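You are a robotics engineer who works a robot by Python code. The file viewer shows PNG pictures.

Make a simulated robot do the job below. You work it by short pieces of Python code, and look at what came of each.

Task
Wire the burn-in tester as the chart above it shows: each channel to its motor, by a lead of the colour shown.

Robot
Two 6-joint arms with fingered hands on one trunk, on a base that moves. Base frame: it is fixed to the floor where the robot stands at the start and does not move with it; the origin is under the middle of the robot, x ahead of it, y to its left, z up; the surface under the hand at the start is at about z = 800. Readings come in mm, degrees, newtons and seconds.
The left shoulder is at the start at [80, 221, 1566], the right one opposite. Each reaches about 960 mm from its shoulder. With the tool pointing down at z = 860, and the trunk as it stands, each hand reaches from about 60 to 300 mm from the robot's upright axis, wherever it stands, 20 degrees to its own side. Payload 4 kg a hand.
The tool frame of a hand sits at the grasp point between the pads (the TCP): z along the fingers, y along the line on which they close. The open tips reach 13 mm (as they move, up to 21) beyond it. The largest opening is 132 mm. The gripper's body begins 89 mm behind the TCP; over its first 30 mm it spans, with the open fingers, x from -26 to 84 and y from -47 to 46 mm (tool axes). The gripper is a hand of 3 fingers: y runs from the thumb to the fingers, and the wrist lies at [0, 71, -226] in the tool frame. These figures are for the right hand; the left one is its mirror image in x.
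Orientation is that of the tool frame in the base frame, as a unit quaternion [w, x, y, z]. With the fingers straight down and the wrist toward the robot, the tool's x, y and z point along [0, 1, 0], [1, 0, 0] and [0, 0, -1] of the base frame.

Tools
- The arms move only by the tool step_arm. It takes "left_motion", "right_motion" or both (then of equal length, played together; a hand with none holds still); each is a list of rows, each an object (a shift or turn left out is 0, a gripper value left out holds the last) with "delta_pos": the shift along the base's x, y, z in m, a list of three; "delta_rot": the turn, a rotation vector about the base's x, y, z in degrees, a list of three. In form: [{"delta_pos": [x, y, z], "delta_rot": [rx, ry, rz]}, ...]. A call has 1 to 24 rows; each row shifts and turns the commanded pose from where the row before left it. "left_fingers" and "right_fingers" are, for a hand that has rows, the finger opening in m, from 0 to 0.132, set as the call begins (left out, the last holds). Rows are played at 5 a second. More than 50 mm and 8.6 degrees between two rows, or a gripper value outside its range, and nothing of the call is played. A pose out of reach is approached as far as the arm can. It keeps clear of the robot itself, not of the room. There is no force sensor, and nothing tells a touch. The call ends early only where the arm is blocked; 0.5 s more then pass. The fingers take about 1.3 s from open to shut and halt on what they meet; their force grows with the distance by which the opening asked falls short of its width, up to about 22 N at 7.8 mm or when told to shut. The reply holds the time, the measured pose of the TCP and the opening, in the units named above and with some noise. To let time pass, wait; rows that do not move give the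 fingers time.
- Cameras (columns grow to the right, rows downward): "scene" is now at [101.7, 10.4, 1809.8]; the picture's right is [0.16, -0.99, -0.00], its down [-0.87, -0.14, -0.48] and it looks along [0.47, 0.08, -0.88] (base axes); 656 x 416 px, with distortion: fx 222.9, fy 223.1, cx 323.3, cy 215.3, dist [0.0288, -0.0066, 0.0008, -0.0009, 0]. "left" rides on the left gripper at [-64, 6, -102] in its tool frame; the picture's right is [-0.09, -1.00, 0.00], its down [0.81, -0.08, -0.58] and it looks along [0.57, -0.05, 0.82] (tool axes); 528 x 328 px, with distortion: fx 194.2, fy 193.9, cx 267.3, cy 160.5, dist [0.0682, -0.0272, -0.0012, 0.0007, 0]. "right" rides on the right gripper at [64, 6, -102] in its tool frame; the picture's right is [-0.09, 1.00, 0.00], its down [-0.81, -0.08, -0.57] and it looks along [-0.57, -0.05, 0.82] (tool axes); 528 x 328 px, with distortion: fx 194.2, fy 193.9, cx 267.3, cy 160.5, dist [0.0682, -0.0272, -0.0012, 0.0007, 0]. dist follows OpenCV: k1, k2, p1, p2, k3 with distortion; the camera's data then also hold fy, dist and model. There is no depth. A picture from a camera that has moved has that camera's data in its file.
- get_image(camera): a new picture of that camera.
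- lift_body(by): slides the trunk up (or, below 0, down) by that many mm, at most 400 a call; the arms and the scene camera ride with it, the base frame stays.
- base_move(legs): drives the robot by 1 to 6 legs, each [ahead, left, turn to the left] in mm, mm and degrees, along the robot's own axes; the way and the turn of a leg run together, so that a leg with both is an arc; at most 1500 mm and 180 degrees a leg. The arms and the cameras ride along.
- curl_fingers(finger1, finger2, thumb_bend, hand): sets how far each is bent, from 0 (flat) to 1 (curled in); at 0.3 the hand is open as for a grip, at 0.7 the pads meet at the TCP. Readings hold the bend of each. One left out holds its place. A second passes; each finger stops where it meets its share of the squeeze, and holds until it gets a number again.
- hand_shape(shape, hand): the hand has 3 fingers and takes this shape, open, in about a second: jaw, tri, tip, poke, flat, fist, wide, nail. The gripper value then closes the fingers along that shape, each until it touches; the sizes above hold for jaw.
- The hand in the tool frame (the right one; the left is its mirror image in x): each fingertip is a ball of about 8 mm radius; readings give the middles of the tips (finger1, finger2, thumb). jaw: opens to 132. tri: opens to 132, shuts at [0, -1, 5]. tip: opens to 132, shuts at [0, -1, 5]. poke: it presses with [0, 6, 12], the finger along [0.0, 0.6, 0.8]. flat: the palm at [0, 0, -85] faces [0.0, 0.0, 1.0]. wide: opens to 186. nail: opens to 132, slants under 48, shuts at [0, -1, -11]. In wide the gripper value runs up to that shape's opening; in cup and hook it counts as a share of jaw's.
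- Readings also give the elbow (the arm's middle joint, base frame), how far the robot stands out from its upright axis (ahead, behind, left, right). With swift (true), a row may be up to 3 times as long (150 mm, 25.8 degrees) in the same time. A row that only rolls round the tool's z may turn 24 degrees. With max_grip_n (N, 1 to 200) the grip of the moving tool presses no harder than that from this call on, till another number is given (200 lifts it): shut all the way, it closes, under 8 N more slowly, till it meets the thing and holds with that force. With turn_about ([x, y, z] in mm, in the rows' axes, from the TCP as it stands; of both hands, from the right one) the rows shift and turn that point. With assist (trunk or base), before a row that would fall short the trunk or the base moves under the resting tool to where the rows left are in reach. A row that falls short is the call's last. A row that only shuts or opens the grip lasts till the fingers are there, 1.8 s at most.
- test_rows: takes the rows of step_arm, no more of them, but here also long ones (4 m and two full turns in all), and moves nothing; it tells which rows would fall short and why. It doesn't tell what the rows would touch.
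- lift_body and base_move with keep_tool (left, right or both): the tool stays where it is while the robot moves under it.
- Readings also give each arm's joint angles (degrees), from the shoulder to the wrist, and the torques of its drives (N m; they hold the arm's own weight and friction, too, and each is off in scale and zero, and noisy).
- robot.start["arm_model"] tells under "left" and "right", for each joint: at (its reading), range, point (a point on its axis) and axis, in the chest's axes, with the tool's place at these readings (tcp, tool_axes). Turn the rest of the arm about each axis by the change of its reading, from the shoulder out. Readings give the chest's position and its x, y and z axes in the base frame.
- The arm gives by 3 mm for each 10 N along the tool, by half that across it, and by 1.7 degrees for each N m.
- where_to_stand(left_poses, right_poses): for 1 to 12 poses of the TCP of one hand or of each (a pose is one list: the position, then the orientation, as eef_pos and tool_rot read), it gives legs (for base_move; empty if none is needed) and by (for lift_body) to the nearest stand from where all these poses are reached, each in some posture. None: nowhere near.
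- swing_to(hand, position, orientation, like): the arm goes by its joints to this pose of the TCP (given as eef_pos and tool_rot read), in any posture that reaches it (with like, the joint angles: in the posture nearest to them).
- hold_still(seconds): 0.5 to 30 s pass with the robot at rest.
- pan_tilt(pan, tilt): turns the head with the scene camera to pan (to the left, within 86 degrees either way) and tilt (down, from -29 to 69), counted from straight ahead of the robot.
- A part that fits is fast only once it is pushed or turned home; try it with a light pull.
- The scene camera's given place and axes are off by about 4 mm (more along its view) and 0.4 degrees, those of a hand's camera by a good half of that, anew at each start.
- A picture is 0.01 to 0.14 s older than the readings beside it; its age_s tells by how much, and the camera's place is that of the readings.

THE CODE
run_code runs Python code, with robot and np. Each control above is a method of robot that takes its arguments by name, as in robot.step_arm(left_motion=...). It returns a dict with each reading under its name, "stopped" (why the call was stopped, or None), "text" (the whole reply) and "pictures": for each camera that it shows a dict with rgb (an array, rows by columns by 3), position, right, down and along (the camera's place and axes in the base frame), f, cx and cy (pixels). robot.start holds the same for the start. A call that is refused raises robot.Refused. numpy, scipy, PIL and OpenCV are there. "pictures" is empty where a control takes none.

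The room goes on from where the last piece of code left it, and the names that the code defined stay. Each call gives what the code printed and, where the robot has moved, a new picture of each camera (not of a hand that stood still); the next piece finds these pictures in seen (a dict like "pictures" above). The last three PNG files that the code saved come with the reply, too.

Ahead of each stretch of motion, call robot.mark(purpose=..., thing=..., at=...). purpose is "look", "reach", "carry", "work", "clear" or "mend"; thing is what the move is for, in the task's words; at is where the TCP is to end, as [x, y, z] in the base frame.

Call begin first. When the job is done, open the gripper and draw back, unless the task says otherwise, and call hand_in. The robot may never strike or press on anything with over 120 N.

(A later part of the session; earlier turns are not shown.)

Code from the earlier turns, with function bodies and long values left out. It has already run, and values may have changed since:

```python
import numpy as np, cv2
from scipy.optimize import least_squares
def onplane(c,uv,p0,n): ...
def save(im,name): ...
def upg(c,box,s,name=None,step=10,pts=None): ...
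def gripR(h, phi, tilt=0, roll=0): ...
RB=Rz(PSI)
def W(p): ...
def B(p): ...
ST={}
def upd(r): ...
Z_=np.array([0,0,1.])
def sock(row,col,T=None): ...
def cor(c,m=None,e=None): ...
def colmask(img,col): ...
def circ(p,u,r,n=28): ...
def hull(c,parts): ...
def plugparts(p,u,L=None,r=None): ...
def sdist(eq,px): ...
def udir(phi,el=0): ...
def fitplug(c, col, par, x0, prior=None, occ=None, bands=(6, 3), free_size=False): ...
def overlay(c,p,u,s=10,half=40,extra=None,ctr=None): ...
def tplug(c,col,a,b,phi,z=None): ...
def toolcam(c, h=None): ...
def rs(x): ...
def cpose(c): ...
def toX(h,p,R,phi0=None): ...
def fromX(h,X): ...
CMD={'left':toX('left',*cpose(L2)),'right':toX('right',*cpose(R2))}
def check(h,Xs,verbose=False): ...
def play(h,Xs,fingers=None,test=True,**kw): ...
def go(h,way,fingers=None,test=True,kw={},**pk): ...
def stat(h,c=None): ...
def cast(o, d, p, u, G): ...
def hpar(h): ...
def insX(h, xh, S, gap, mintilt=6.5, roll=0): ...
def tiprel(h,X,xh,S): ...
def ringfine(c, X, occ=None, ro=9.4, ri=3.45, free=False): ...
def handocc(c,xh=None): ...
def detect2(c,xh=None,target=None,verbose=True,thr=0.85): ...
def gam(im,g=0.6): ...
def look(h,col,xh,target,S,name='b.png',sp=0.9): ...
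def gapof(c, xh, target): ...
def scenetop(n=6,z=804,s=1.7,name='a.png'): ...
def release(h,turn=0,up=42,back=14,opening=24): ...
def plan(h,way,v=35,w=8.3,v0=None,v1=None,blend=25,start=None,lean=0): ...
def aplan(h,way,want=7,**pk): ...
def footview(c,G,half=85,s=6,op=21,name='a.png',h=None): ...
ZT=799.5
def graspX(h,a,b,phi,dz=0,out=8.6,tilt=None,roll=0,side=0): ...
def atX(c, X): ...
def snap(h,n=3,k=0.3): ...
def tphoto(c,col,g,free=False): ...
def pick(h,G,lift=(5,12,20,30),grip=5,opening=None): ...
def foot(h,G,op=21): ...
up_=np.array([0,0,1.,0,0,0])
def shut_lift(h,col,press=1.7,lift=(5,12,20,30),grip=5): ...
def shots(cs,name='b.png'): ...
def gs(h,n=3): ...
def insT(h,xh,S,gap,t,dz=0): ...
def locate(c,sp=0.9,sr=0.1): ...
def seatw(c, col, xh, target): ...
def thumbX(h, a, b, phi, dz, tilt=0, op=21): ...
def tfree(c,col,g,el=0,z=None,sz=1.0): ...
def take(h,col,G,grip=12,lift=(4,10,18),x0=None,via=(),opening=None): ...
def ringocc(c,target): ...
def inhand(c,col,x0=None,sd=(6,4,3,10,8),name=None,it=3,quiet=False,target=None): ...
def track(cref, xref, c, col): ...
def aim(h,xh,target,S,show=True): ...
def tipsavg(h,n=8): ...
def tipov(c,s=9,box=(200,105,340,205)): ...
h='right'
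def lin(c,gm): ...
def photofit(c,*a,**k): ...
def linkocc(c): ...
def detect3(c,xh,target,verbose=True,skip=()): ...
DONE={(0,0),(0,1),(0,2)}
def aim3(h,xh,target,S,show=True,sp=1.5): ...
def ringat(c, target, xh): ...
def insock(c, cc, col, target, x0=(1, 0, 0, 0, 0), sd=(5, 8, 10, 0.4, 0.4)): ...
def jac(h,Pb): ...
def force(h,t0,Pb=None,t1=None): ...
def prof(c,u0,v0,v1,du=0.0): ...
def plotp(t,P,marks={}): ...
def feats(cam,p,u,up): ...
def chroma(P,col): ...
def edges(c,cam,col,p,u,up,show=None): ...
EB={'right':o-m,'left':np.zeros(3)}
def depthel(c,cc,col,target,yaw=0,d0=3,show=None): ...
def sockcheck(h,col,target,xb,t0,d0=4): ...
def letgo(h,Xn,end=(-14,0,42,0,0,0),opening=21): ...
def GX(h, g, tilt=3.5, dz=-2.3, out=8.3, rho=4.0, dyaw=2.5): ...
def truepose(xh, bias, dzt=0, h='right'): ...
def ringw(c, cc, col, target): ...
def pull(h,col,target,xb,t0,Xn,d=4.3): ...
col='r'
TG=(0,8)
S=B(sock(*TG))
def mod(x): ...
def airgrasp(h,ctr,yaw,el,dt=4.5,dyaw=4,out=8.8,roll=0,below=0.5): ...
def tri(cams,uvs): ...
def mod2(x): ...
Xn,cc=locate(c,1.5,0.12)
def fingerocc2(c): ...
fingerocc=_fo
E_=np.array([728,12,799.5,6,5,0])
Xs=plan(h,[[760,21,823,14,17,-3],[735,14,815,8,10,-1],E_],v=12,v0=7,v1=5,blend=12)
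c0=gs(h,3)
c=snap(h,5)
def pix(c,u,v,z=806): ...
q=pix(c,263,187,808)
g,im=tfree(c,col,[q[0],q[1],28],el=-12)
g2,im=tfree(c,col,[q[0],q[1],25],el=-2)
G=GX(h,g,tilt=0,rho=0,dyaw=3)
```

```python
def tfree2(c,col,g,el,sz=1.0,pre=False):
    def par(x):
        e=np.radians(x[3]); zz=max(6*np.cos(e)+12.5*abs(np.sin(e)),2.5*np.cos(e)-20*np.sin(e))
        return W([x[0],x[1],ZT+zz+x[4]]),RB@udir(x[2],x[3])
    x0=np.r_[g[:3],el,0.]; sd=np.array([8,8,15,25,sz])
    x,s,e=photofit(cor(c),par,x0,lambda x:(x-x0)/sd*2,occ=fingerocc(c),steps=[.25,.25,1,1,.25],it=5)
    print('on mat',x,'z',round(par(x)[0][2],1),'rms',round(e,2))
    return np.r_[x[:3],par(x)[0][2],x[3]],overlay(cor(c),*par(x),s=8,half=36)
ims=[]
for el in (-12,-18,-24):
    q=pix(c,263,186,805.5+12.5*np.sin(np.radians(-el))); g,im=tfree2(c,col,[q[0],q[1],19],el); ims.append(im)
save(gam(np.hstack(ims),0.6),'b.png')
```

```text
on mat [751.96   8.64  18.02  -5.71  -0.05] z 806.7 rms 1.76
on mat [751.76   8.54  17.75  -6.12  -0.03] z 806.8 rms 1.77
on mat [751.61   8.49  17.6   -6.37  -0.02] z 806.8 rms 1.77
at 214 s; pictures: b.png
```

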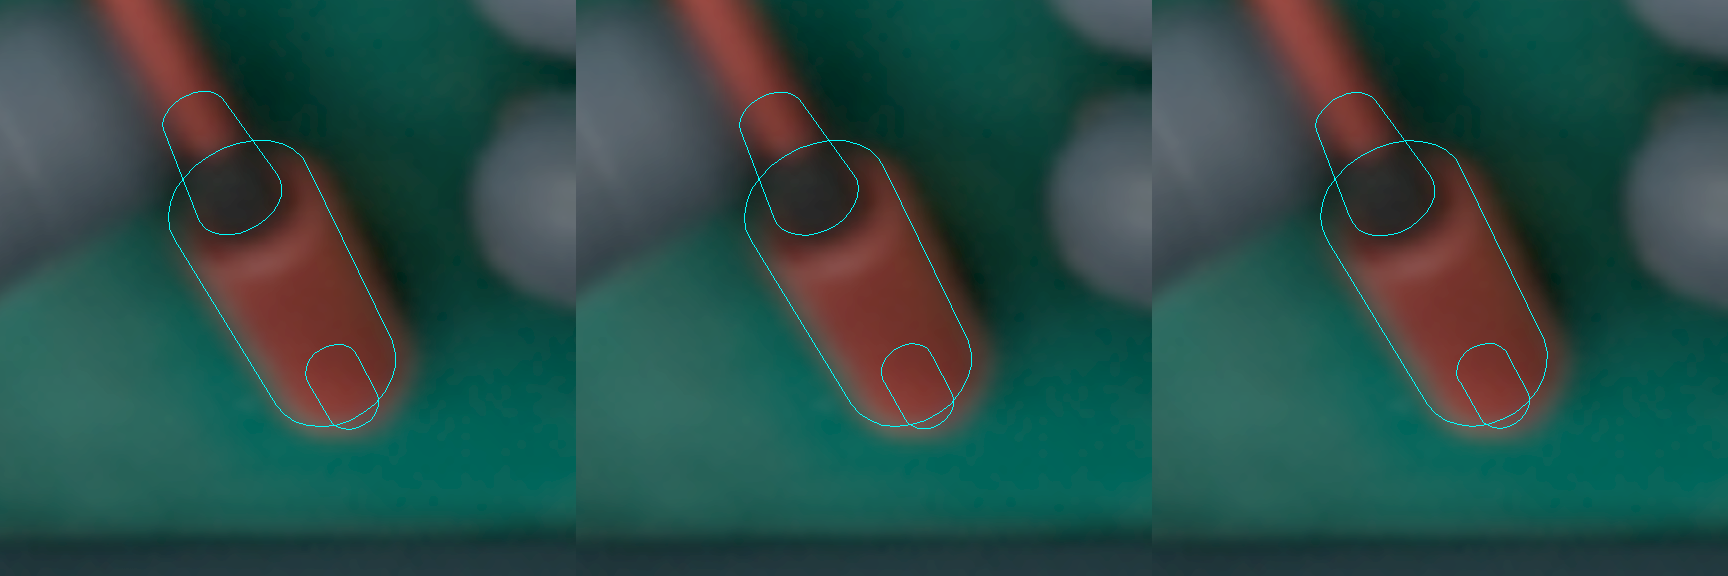

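```python
X=CMD[h].copy(); E_=np.array([699,19,799.0,-4,3,0])
robot.mark(purpose='mend',thing='red plug: draw it back from the tester',at=W(E_[:3]).round().tolist())
upd(robot.step_arm(right_motion=[{'delta_pos':[0,0,0]}],right_fingers=0.0,max_grip_n=6))
c0=gs(h,3)
go(h,[E_],v=8,v0=5,v1=5)
c=snap(h,4); save(gam(np.hstack([upg(q,(168,60,368,230),3.6,step=0) for q in (c0,c)]),0.65),'b.png')
```

```text
right t=215.6 cmd [728.1  12.  799.5   6.1   4.8  -0.1] read-cmd [ 0.4 -0.7 -0.3  0.  -0.  -0.1] cam-cmd [ 0.44  0.28  0.1   0.07 -0.1   0.01]
   w=2.4 tips=[[12.0, 2.7, -10.5], [-11.6, 13.2, -10.5], [-0.7, -13.1, -10.7]] bend=[0.76, 0.72, 0.56] tq=[-0.73, 12.18, -0.98, 5.38, -0.47, -0.01, 0.12]
right t=217.5 cmd [699.  19. 799.  -4.   3.   0.] read-cmd [ 0.4 -0.3  1.   0.1  0.4  0.4] cam-cmd [1.26 0.04 0.83 0.15 0.39 0.28]
   w=1.2 tips=[[11.9, 3.0, -10.9], [-12.6, 10.4, -11.3], [1.0, -9.8, -13.0]] bend=[0.76, 0.74, 0.57] tq=[-0.15, 10.83, -1.07, 5.5, -0.31, -0.26, 0.04]
at 217 s; pictures: scene, right, b.png
```

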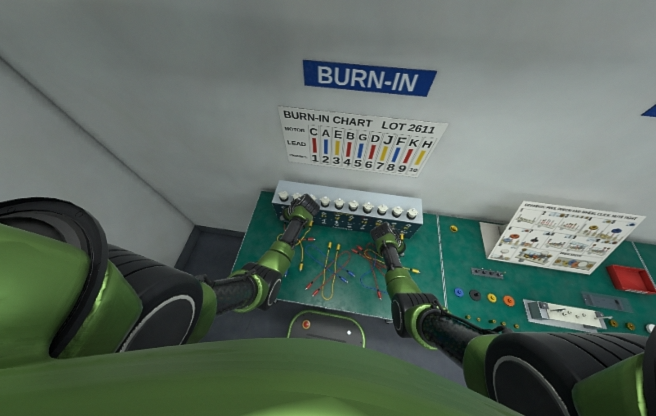

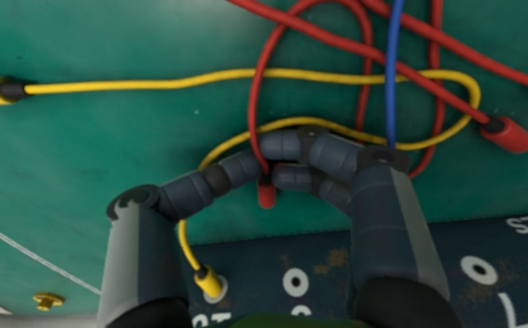

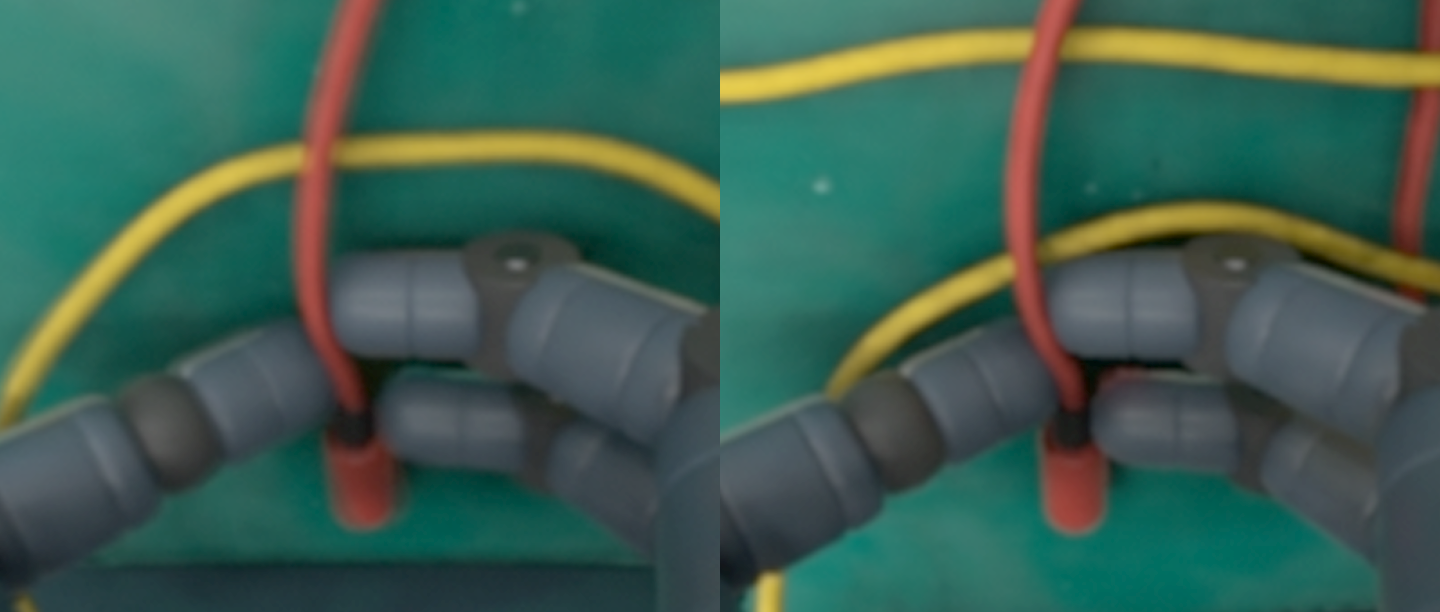

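```python
X=CMD[h].copy()
play(h,[X,X,X+[2,0,0.5,0,0,0],X+[6,0,1.5,1,0,0]],fingers=21,test=False,max_grip_n=200)
c=snap(h,5); save(gam(upg(c,(168,60,368,230),5,step=10),0.65),'b.png')
```

```text
right t=219.3 cmd [705.3  19.  800.8  -2.9   3.3   0.2] read-cmd [ 0.8  0.  -0.7 -0.3 -0.2 -0.1] cam-cmd [ 2.24  0.63 -0.65 -0.12 -0.16 -0.04]
   w=20.3 tips=[[12.5, 18.6, -11.4], [-11.8, 18.5, -10.2], [0.2, -19.4, -11.0]] bend=[0.69, 0.69, 0.48] tq=[-0.43, 12.0, -0.84, 5.7, -0.53, -0.06, 0.02]
at 219 s; pictures: scene, right, b.png
```

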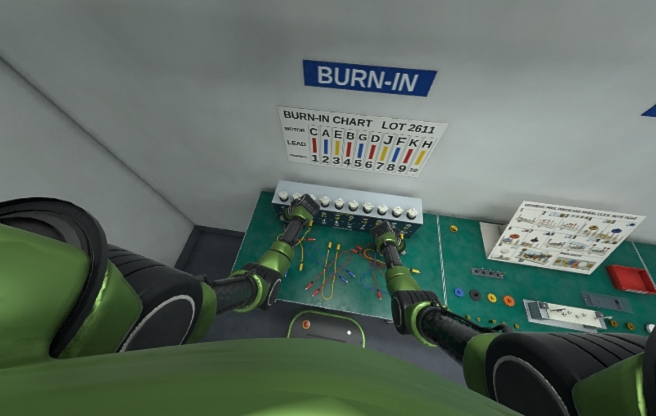

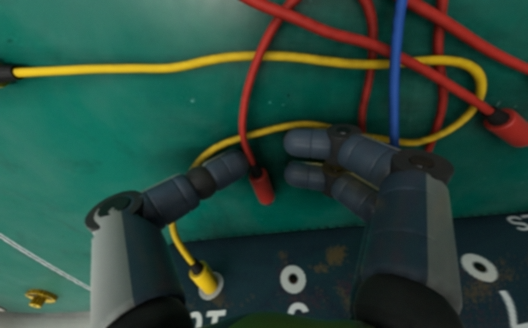

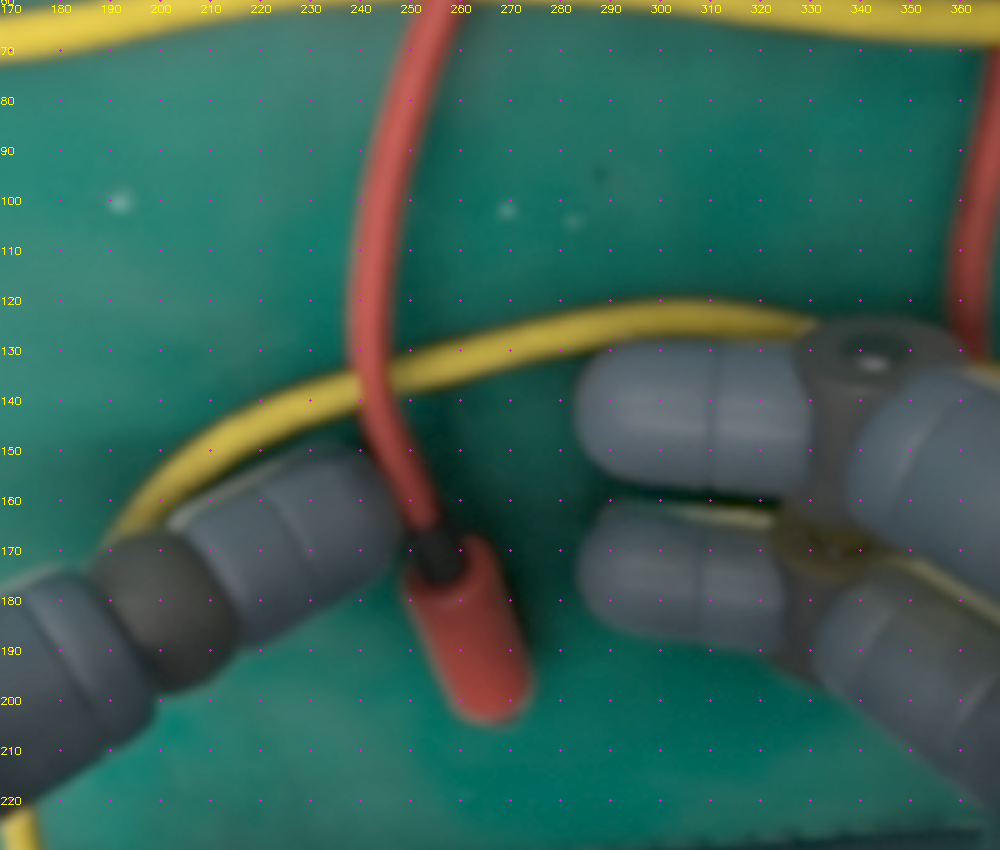

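```python
q=pix(c,262,186,807); g,im=tfree2(c,col,[q[0],q[1],8],-6)
G=GX(h,g,tilt=1,rho=0,dyaw=3,out=8.5); print(G)
robot.mark(purpose='reach',thing='red plug for channel 9',at=W(G[:3]).round().tolist())
go(h,[G+up_*6.5],v=9,v0=6,v1=5)
c=snap(h,5); g,im=tfree2(c,col,g[:3],g[4]); save(gam(im,0.7),'b.png')
G=GX(h,g,tilt=1,rho=0,dyaw=3,out=8.5); print(G); footview(c,G,half=60,s=8)
```

```text
on mat [730.15  11.99   5.03  -4.99  -0.1 ] z 806.5 rms 2.39
[721.84  11.42 794.51   8.03   1.     0.  ]
right t=220.4 cmd [721.8  11.4 801.    8.    1.    0. ] read-cmd [ 0.6 -0.5  0.2 -0.3  0.  -0. ] cam-cmd [ 0.97  0.22 -1.39 -0.14 -0.01  0.03]
   w=20.3 tips=[[12.5, 18.6, -11.4], [-11.8, 18.5, -10.2], [0.2, -19.4, -11.0]] bend=[0.69, 0.69, 0.48] tq=[-0.15, 12.84, -0.86, 5.5, -0.57, 0.03, 0.03]
on mat [729.89  11.96   6.64   1.3   -0.61] z 805.2 rms 3.64
[721.6   11.16 794.51   9.64   1.     0.  ]
at 220 s; pictures: scene, right, b.png, a.png
```

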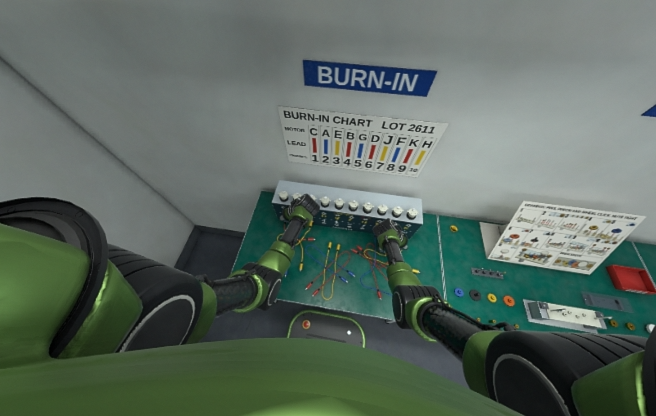

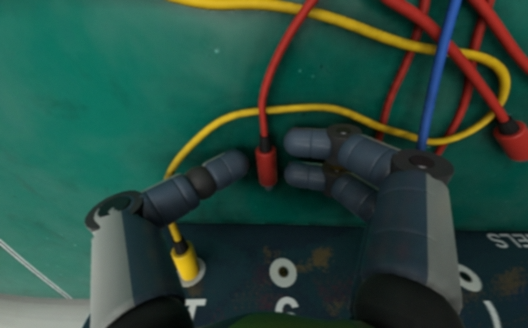

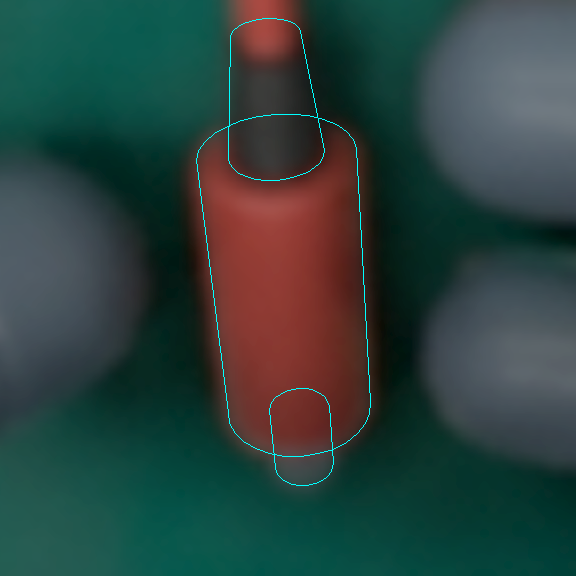

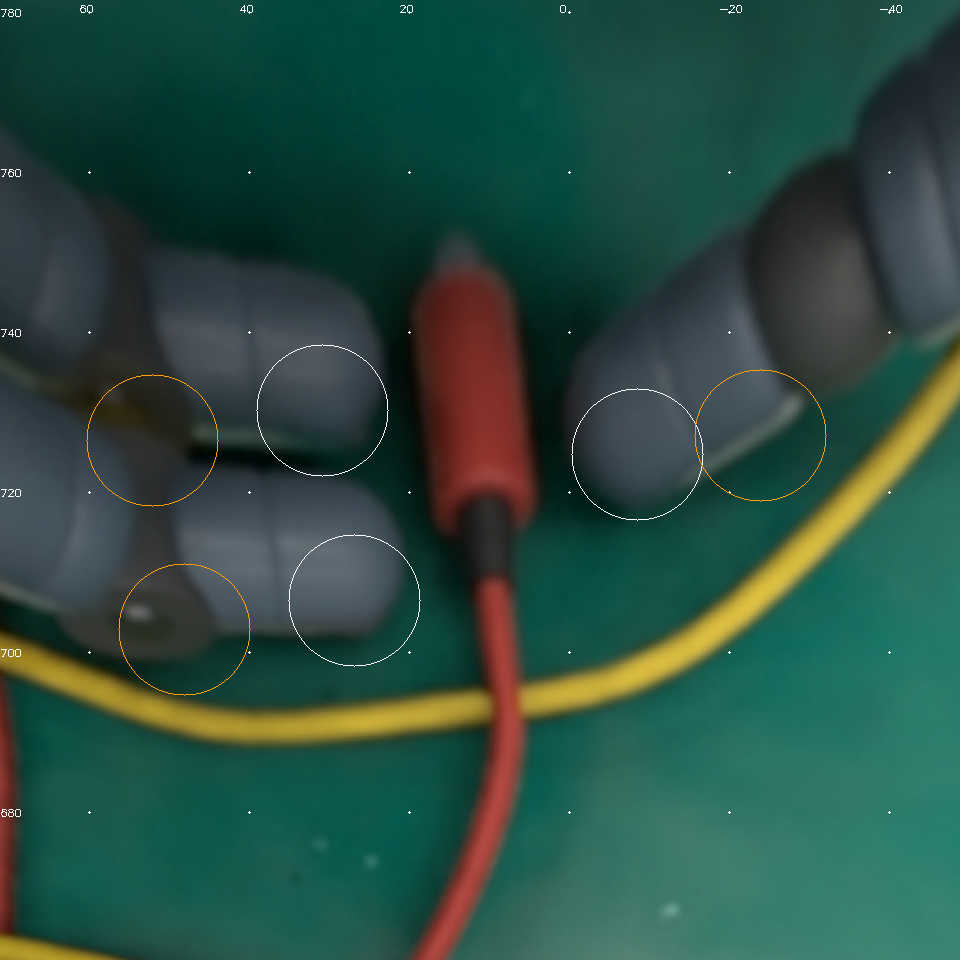

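```python
G=GX(h,g,tilt=2.5,rho=0,dyaw=3,out=8.6,dz=-2.6); print(G)
XH,cs=take(h,col,G,grip=13)
```

```text
[721.77  11.19 794.53   9.64   2.5    0.  ]
right t=221.1 cmd [721.8  11.2 794.5   9.6   2.5   0. ] read-cmd [ 1.4 -1.   3.7 -0.2 -0.1 -0.1] cam-cmd [ 1.45  0.55  2.93  0.07 -0.04 -0.23]
   w=21.4 tips=[[12.5, 18.6, -11.4], [-11.8, 18.5, -10.2], [-0.1, -19.4, -12.9]] bend=[0.69, 0.69, 0.48] tq=[-1.3, 9.97, -0.82, 3.69, 0.15, 0.21, 0.05]
right t=222.1 cmd [721.8  11.2 794.5   9.6   2.5   0. ] read-cmd [ 1.7 -1.3  3.4  0.  -0.1 -0.3] cam-cmd [ 1.55  0.01  2.45  0.03 -0.12 -0.35]
   w=7.2 tips=[[12.2, 11.2, -10.6], [-11.9, 9.7, -9.9], [-0.2, -12.9, -12.6]] bend=[0.73, 0.73, 0.54] tq=[-1.35, 9.9, -0.95, 3.54, 0.41, 0.25, 0.12]
right t=223.4 cmd [721.8  11.2 812.5   9.6   2.5   0. ] read-cmd [ 0.3 -0.2  1.5  0.  -0.2 -0.1] cam-cmd [ 0.62  0.4   0.79  0.   -0.16 -0.24]
   w=7.2 tips=[[11.9, 9.3, -10.9], [-12.2, 9.9, -11.6], [0.6, -12.5, -13.3]] bend=[0.74, 0.74, 0.54] tq=[-0.81, 11.21, -0.92, 5.95, -0.37, -0.15, 0.03]
inhand [ 8.27 -0.44 -6.   -4.36  4.28] rms 3.3
inhand [ 8.96 -1.24 -6.06 -6.94  4.9 ] rms 2.9
at 223 s; pictures: scene, right, b.png
```

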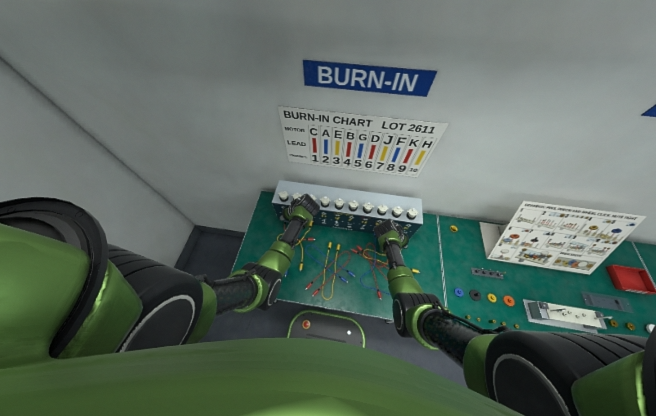

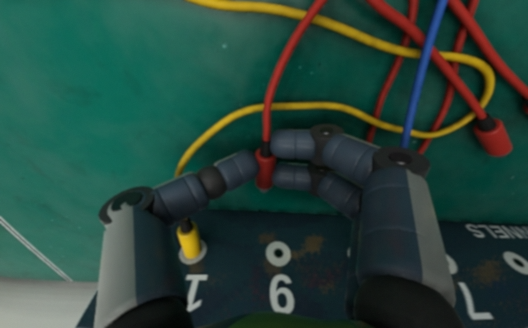

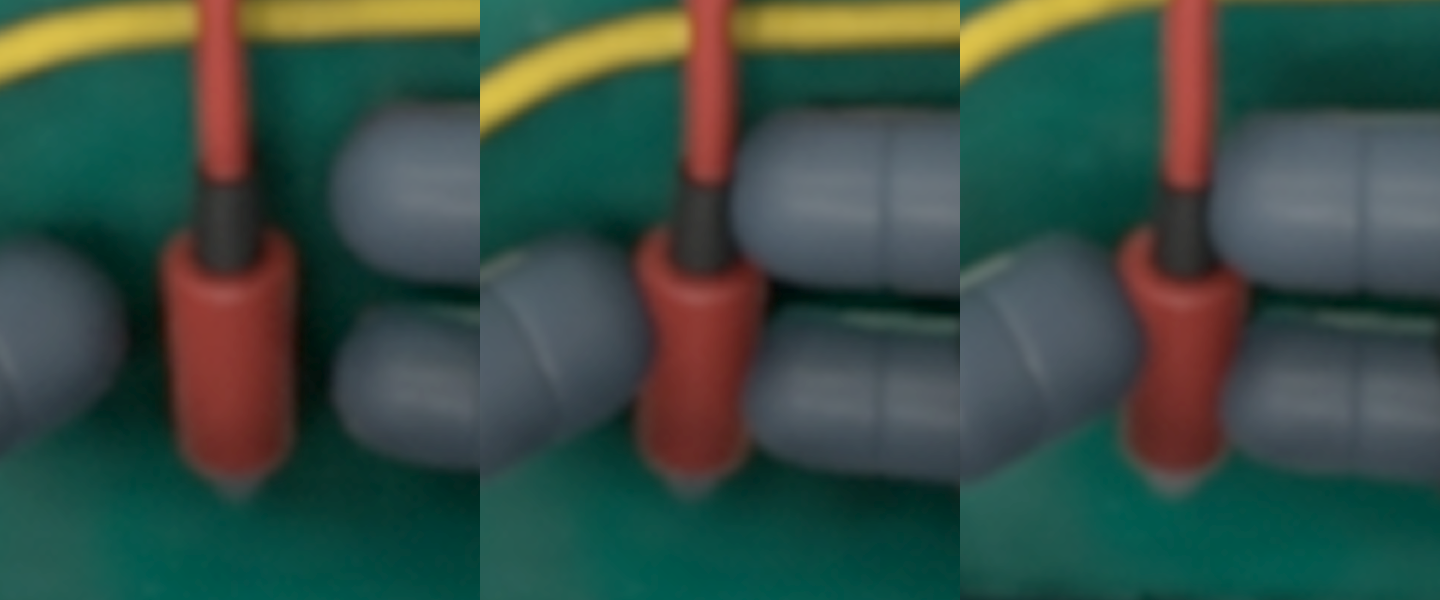

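```python
UPT=np.array([0,0,-1.])
def edgefit(c,col,xh,con,verbose=True):
    # x, z and pitch of the held plug from three edges along its centre line; con(x) is one more condition (mm) that fixes the depth
    h=c['name']; tc=toolcam(c); xh=np.array(xh,float)
    o,_=edges(c,tc,col,*hpar(h)(xh),UPT); o=o-EB[h]
    def full(v): return np.array([v[0],xh[1],v[1],xh[3],v[2]])
    def res(v):
        f=feats(tc,*hpar(h)(full(v)),UPT); return np.r_[(np.array([f['relend'][1],f['relbase'][1],f['front'][1]])-o)*[1,0.4,1],con(full(v))*3]
    f=least_squares(res,xh[[0,2,4]]); x=full(f.x)
    if verbose: print('edgefit',x,'tip z %.1f'%(x[2]+20.5*np.sin(np.radians(x[4]))),f.fun.round(2))
    return x
def onmat(h,X):
    R=gripR(h,*X[3:])
    def con(x):
        p,u=hpar(h)(x); P=X[:3]+R@p; U=R@u; return P[2]-6*np.hypot(U[0],U[1])-12.5*abs(U[2])-ZT
    return con
def actual(h,c):
    X=toX(h,*cpose(c),CMD[h][3]); X[2]+=0.4 if h=='right' else 0; return X
Xa=actual(h,cs[1]); Xa[2]=797.8; print(Xa)
x0_=edgefit(cs[0],col,[8.3,-0.3,-7.5,-2.5,4],onmat(h,Xa))
x1_=edgefit(cs[1],col,[8.3,-0.44,-7.5,-4.4,4],onmat(h,Xa))
zt=x1_[2]-x1_[0]*np.sin(np.radians(x1_[4]))
x2_=edgefit(cs[2],col,XH,lambda x:x[2]-x[0]*np.sin(np.radians(x[4]))-(zt-0.3))
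```

```text
[723.32  11.2  797.8    9.68   2.38  -0.35]
edgefit [ 8.33 -0.3  -7.86 -2.5   4.7 ] tip z -6.2 [ 0.03 -0.09  0.01  0.  ]
edgefit [ 7.8  -0.44 -8.25 -4.4   6.47] tip z -5.9 [ 0.02 -0.07  0.01  0.  ]
edgefit [ 7.87 -1.24 -8.42 -6.94  7.4 ] tip z -5.8 [ 0.02 -0.07  0.01 -0.  ]
at 223 s; pictures: none, as the robot has not moved
```

```python
XT=x2_.copy(); T0=7.4
F=insT(h,XT,S,5,T0,0.3); print(F)
robot.mark(purpose='carry',thing='red plug to channel 9',at=W(F[:3]).round().tolist())
go(h,[[730,17,828,8,5,0],[745,24,831.5,F[3],T0,0],F],v=14,blend=12,v0=8,v1=6)
c,Xn=aim3(h,XT,TG,S); t0=list(ST[h+'_joint torques']); shots((cs[2],c),'a.png')
xz=lambda z:(lambda x:x[2]-x[0]*np.sin(np.radians(x[4]))-z)
edgefit(c,col,XT,xz(zt-0.3))
```

```text
[761.68  26.22 830.48   7.     7.4    0.  ]
right t=224.9 cmd [761.7  26.2 830.5   7.    7.4   0. ] read-cmd [-0.7  0.1  0.6  0.  -0.2 -0. ] cam-cmd [-0.18  1.04  0.85 -0.05 -0.21 -0.12]
   w=7.2 tips=[[11.9, 9.3, -10.9], [-12.2, 9.9, -11.6], [0.6, -12.5, -13.3]] bend=[0.74, 0.74, 0.54] tq=[-0.51, 13.15, -0.75, 5.52, -0.46, 0.07, 0.08]
rings [(0, 7), (0, 9), (0, 6)] actual-cmd [-0.95  0.59  0.74 -0.08 -0.22 -0.13] tip [-5.92  0.57  0.95] [ 0.03 -0.25]
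edgefit [ 7.71 -1.24 -8.35 -6.94  8.08] tip z -5.5 [ 0.03 -0.1   0.01 -0.  ]
at 225 s; pictures: scene, right, b.png, a.png
```

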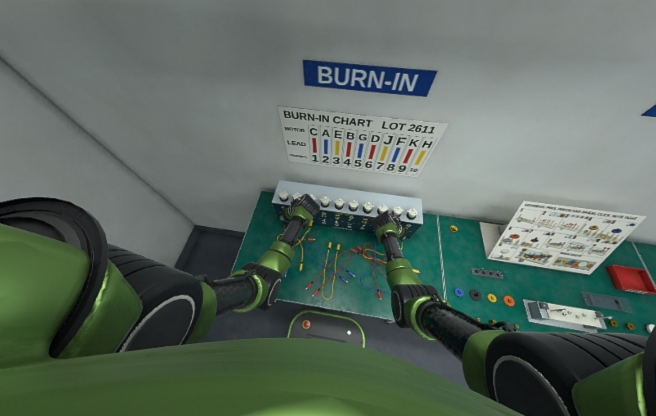

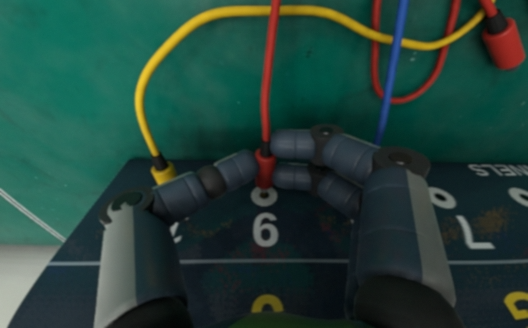

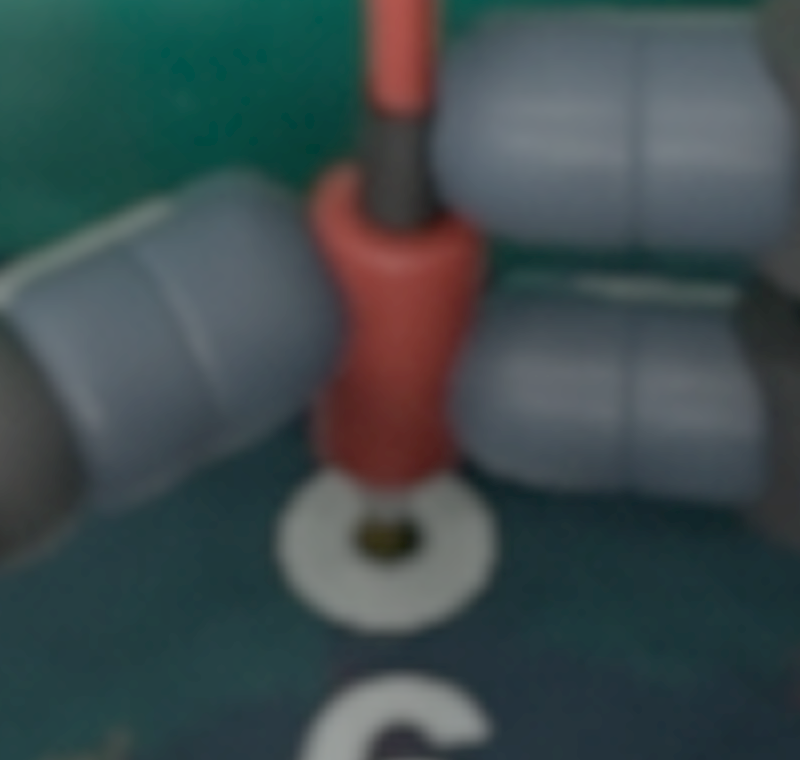

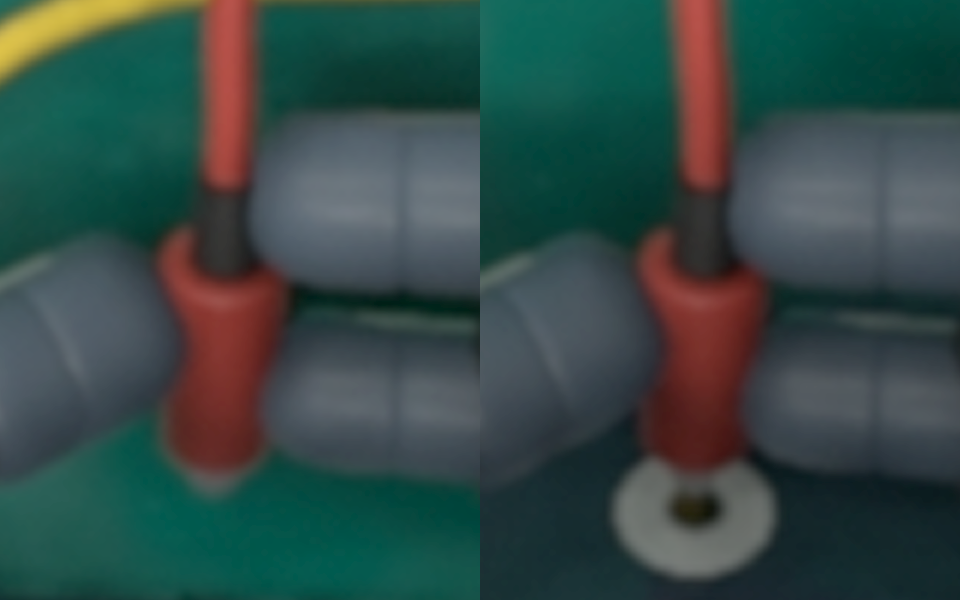

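```python
CMD[h]=np.r_[Xn[:3],CMD[h][3:]+0.8*(Xn-CMD[h])[3:]]; T0=7.6
robot.mark(purpose='work',thing='red plug into channel 9',at=W(insT(h,XT,S,-8,T0)[:3]).round().tolist())
play(h,[CMD[h]]+[insT(h,XT,S+[0,b_,0],g_,T0,d_) for g_,b_,d_ in ((3,0.55,0.7),(1,0.55,0.6),(-1,0.6,0.7),(-3,0.9,1.0))],test=False)
c,Xn,x=sockcheck(h,col,TG,XT,t0,2); print(tiprel(h,Xn,XT,S)); shots((cs[2],c),'a.png'); edgefit(c,col,XT,xz(zt-0.3))
```

```text
right t=226.1 cmd [769.7  27.1 831.1   7.    7.6   0. ] read-cmd [ 0.5 -1.4 -1.  -0.1 -0.1  0.1] cam-cmd [ 1.   -0.65 -0.48 -0.04  0.03 -0.03]
   w=7.1 tips=[[11.9, 9.3, -10.9], [-12.2, 9.9, -11.6], [0.6, -12.5, -13.3]] bend=[0.74, 0.74, 0.54] tq=[-0.63, 15.83, -0.99, 6.68, -0.7, 0.67, 0.43]
rings [(0, 7), (0, 9)] actual [768.8  26.9 830.2   7.    7.6  -0. ] -cmd [-0.9 -0.2 -0.9 -0.   0.  -0. ]
force by hand [ 3.5 -0.2  0.2] resid [ 0.22 -0.13  0.17  0.    0.04 -0.05]
edges: depth 2.2 el 0.7 resid [ 0.09 -0.12  0.02]
(array([2.09, 0.69, 0.11]), array([0.08, 0.17]))
edgefit [ 7.62 -1.24 -8.48 -6.94  7.15] tip z -5.9 [ 0.01 -0.04  0.   -0.  ]
at 226 s; pictures: scene, right, b.png, a.png
```

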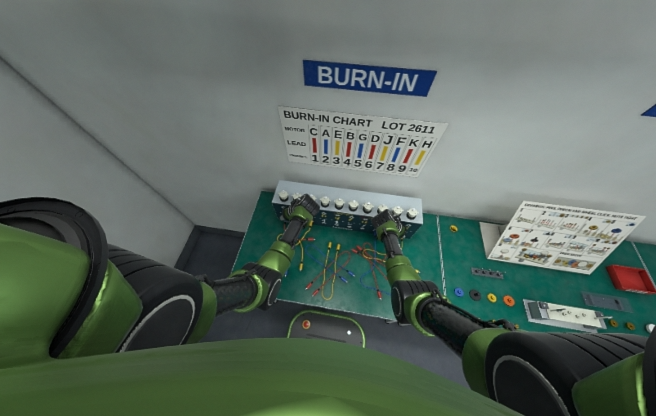

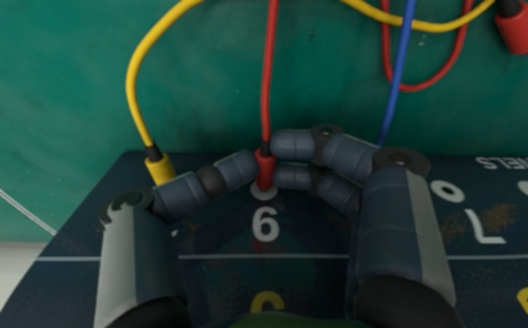

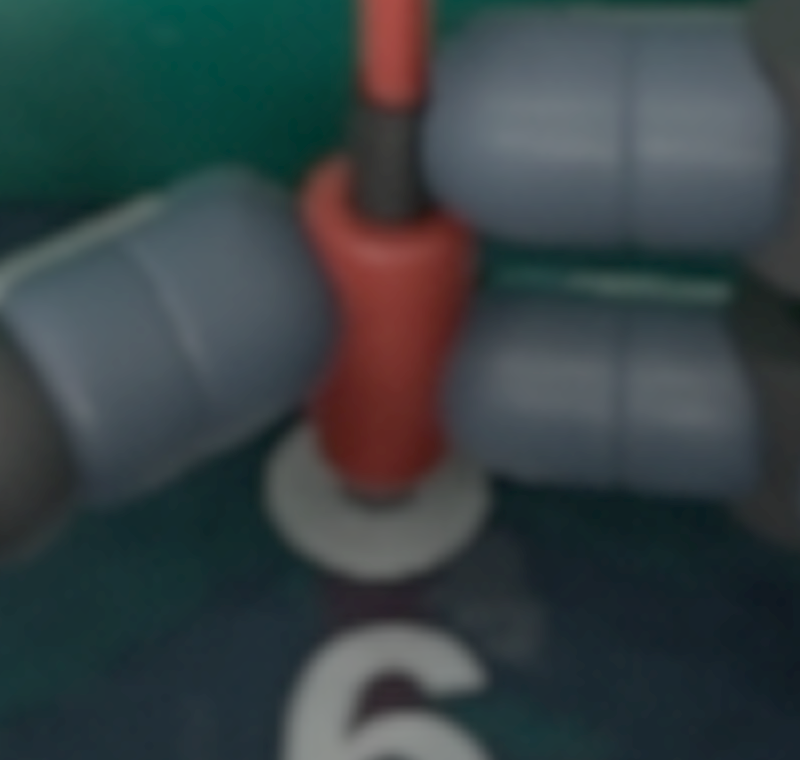

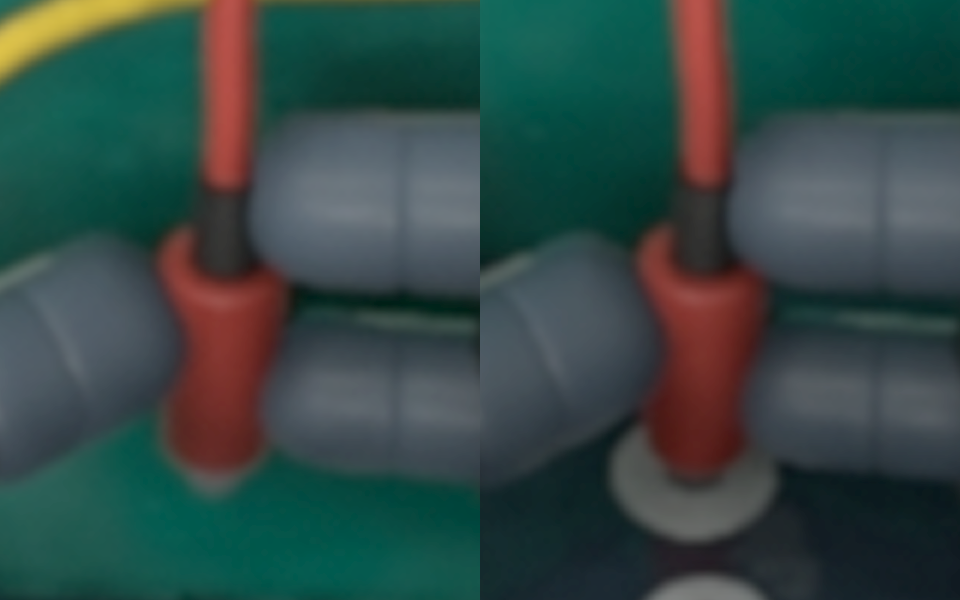

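```python
play(h,[CMD[h]]+[insT(h,XT,S+[0,b_,0],g_,T0,d_) for g_,b_,d_ in ((-5,1.3,1.6),(-7.5,1.5,1.9),(-10,1.6,2.0))],test=False)
c,Xn,x=sockcheck(h,col,TG,XT,t0,6); print(tiprel(h,Xn,XT,S)); edgefit(c,col,XT,xz(zt-0.3))
```

```text
right t=227.3 cmd [776.7  27.9 832.1   7.    7.6   0. ] read-cmd [-1.1 -0.4 -1.7 -0.2 -0.1  0.1] cam-cmd [-0.6  -0.74 -2.31 -0.13  0.   -0.1 ]
   w=7.1 tips=[[11.9, 9.3, -10.9], [-12.2, 9.9, -11.6], [0.6, -12.5, -13.3]] bend=[0.74, 0.74, 0.54] tq=[-1.28, 18.59, -1.0, 8.41, -0.57, 1.29, 0.69]
rings [(0, 7), (0, 9)] actual [774.6  27.4 830.1   6.8   7.6   0. ] -cmd [-2.1 -0.5 -2.  -0.2  0.   0. ]
force by hand [5.7 1.7 2. ] resid [-0.04 -0.19  0.04 -0.07  0.08 -0.09]
edges: depth 6.9 el 0.5 resid [ 0.29 -0.38  0.07]
(array([ 7.85,  1.05, -0.  ]), array([-0.09,  0.15]))
edgefit [ 6.91 -1.24 -8.54 -6.94  7.42] tip z -5.9 [ 0.04 -0.15  0.01 -0.  ]
at 227 s; pictures: scene, right, b.png
```

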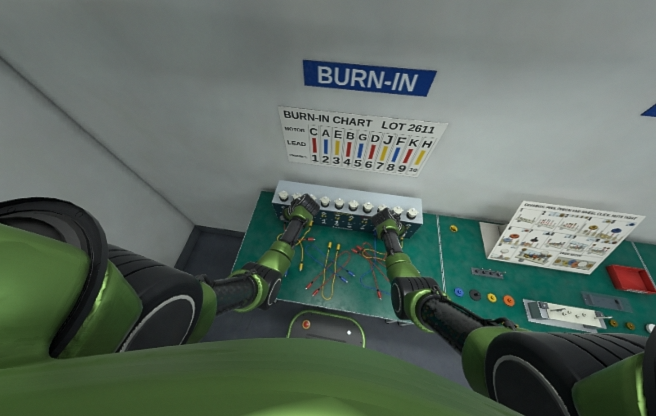

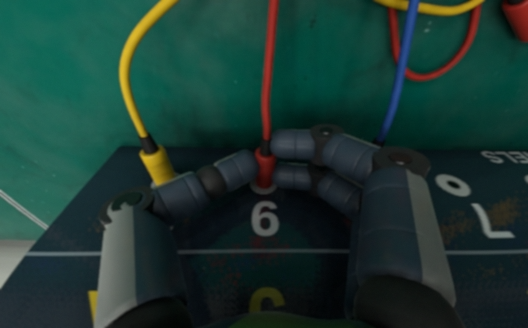

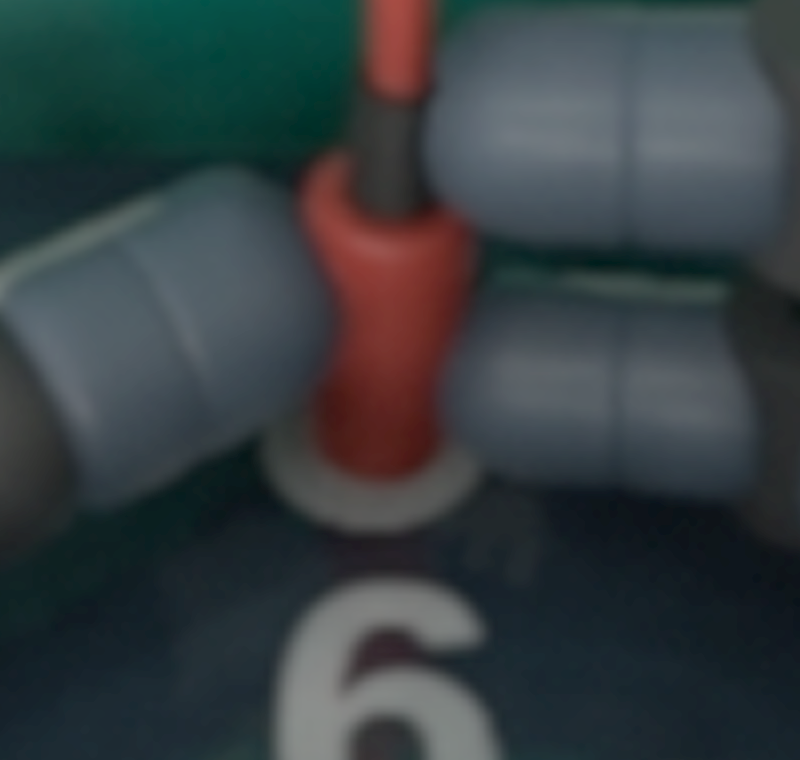

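```python
play(h,[CMD[h]]+[insT(h,XT,S+[0,b_,0],g_,T0,d_) for g_,b_,d_ in ((-12,1.4,2.1),(-14,1.6,2.6))],test=False)
c,Xn,x=sockcheck(h,col,TG,XT,t0,8); print(tiprel(h,Xn,XT,S)); xe=edgefit(c,col,XT,xz(zt-0.3)); seatw(c,col,xe,TG)
```

```text
right t=228.1 cmd [780.7  27.9 832.7   7.    7.6   0. ] read-cmd [-3.4 -1.8 -1.8 -0.2 -0.2  0. ] cam-cmd [-3.33 -0.31 -1.28 -0.2  -0.2  -0.09]
   w=7.1 tips=[[11.9, 9.3, -10.9], [-12.2, 9.9, -11.6], [0.6, -12.5, -13.3]] bend=[0.74, 0.74, 0.54] tq=[-0.88, 20.72, -0.81, 9.13, -0.89, 1.86, 0.95]
rings [(0, 7), (0, 9)] actual [776.2  27.4 830.1   6.7   7.4  -0. ] -cmd [-4.6 -0.4 -2.6 -0.3 -0.2 -0. ]
force by hand [9.3 0.7 0.7] resid [ 0.06 -0.44  0.17 -0.04  0.07 -0.07]
edges: depth 8.1 el -0.4 resid [ 0.33 -0.44  0.08]
(array([ 9.48,  1.06, -0.06]), array([-0.16, -0.06]))
edgefit [ 6.52 -1.24 -8.56 -6.94  7.73] tip z -5.8 [ 0.07 -0.25  0.02 -0.  ]
ring shows 3.71 mm
at 228 s; pictures: scene, b.png
```

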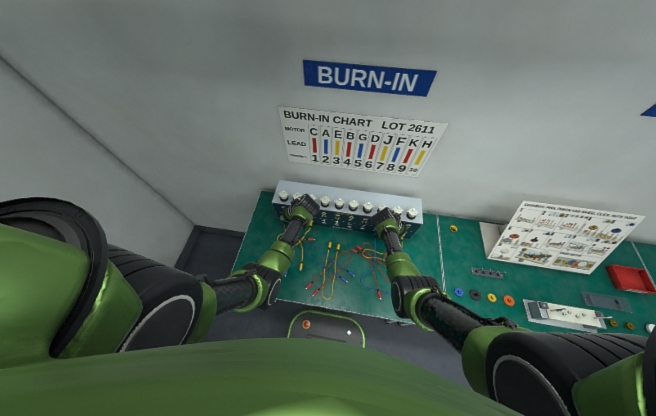

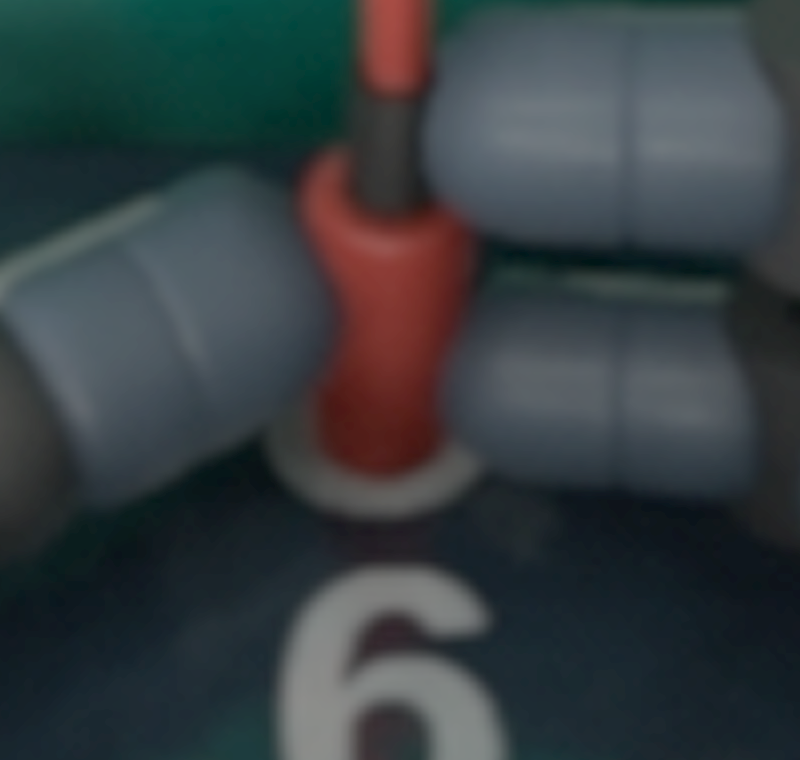

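```python
def finish(h,col,TG,XT,t0,Xn,end=(-22,0,48,-10,0,0),d=4.2,opening=21):
    c,Xn,x=pull(h,col,TG,XT,t0,Xn,d)
    if x is not None and x[0]>7.4:
        DONE.add(TG); letgo(h,Xn,end,opening); c=snap(h); scenetop(); print('done',sorted(DONE))
    else: print('CHECK: not let go')
    return c,Xn
c,Xn=finish(h,col,TG,XT,t0,Xn)
```

```text
right t=228.9 cmd [772.   27.4 829.3   7.    7.6   0. ] read-cmd [ 2.8 -0.8 -0.5 -0.2  0.2  0.1] cam-cmd [ 4.1  -0.83 -0.2  -0.01  0.27 -0.06]
   w=7.1 tips=[[11.9, 9.3, -10.9], [-12.2, 9.9, -11.6], [0.6, -12.5, -13.3]] bend=[0.74, 0.74, 0.54] tq=[-1.53, 10.91, -0.87, 4.8, 0.11, -0.27, -0.16]
rings [(0, 7), (0, 9)] actual [775.3  27.3 829.2   6.9   7.9   0.1] -cmd [ 3.3 -0.1 -0.1 -0.1  0.3  0.1]
force by hand [-3.2  2.2  0.4] resid [-0.09  0.42 -0.19 -0.03  0.02 -0.03]
edges: depth 7.8 el 1.1 resid [ 0.22 -0.28  0.05]
right t=230.6 cmd [752.8  27.4 877.2  -3.    7.6   0. ] read-cmd [ 2.5 -0.7  0.1  0.   0.2  0. ] cam-cmd [ 0.95 -0.6  -0.05  0.06  0.16 -0.09]
   w=20.9 tips=[[11.4, 18.8, -11.0], [-12.9, 19.5, -11.0], [0.4, -20.1, -12.0]] bend=[0.69, 0.69, 0.48] tq=[-0.62, 12.63, -0.97, 6.57, -0.4, -0.09, 0.04]
done [(0, 0), (0, 1), (0, 2), (0, 7), (0, 8), (0, 9)]
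at 231 s; pictures: scene, right, b.png, a.png
```

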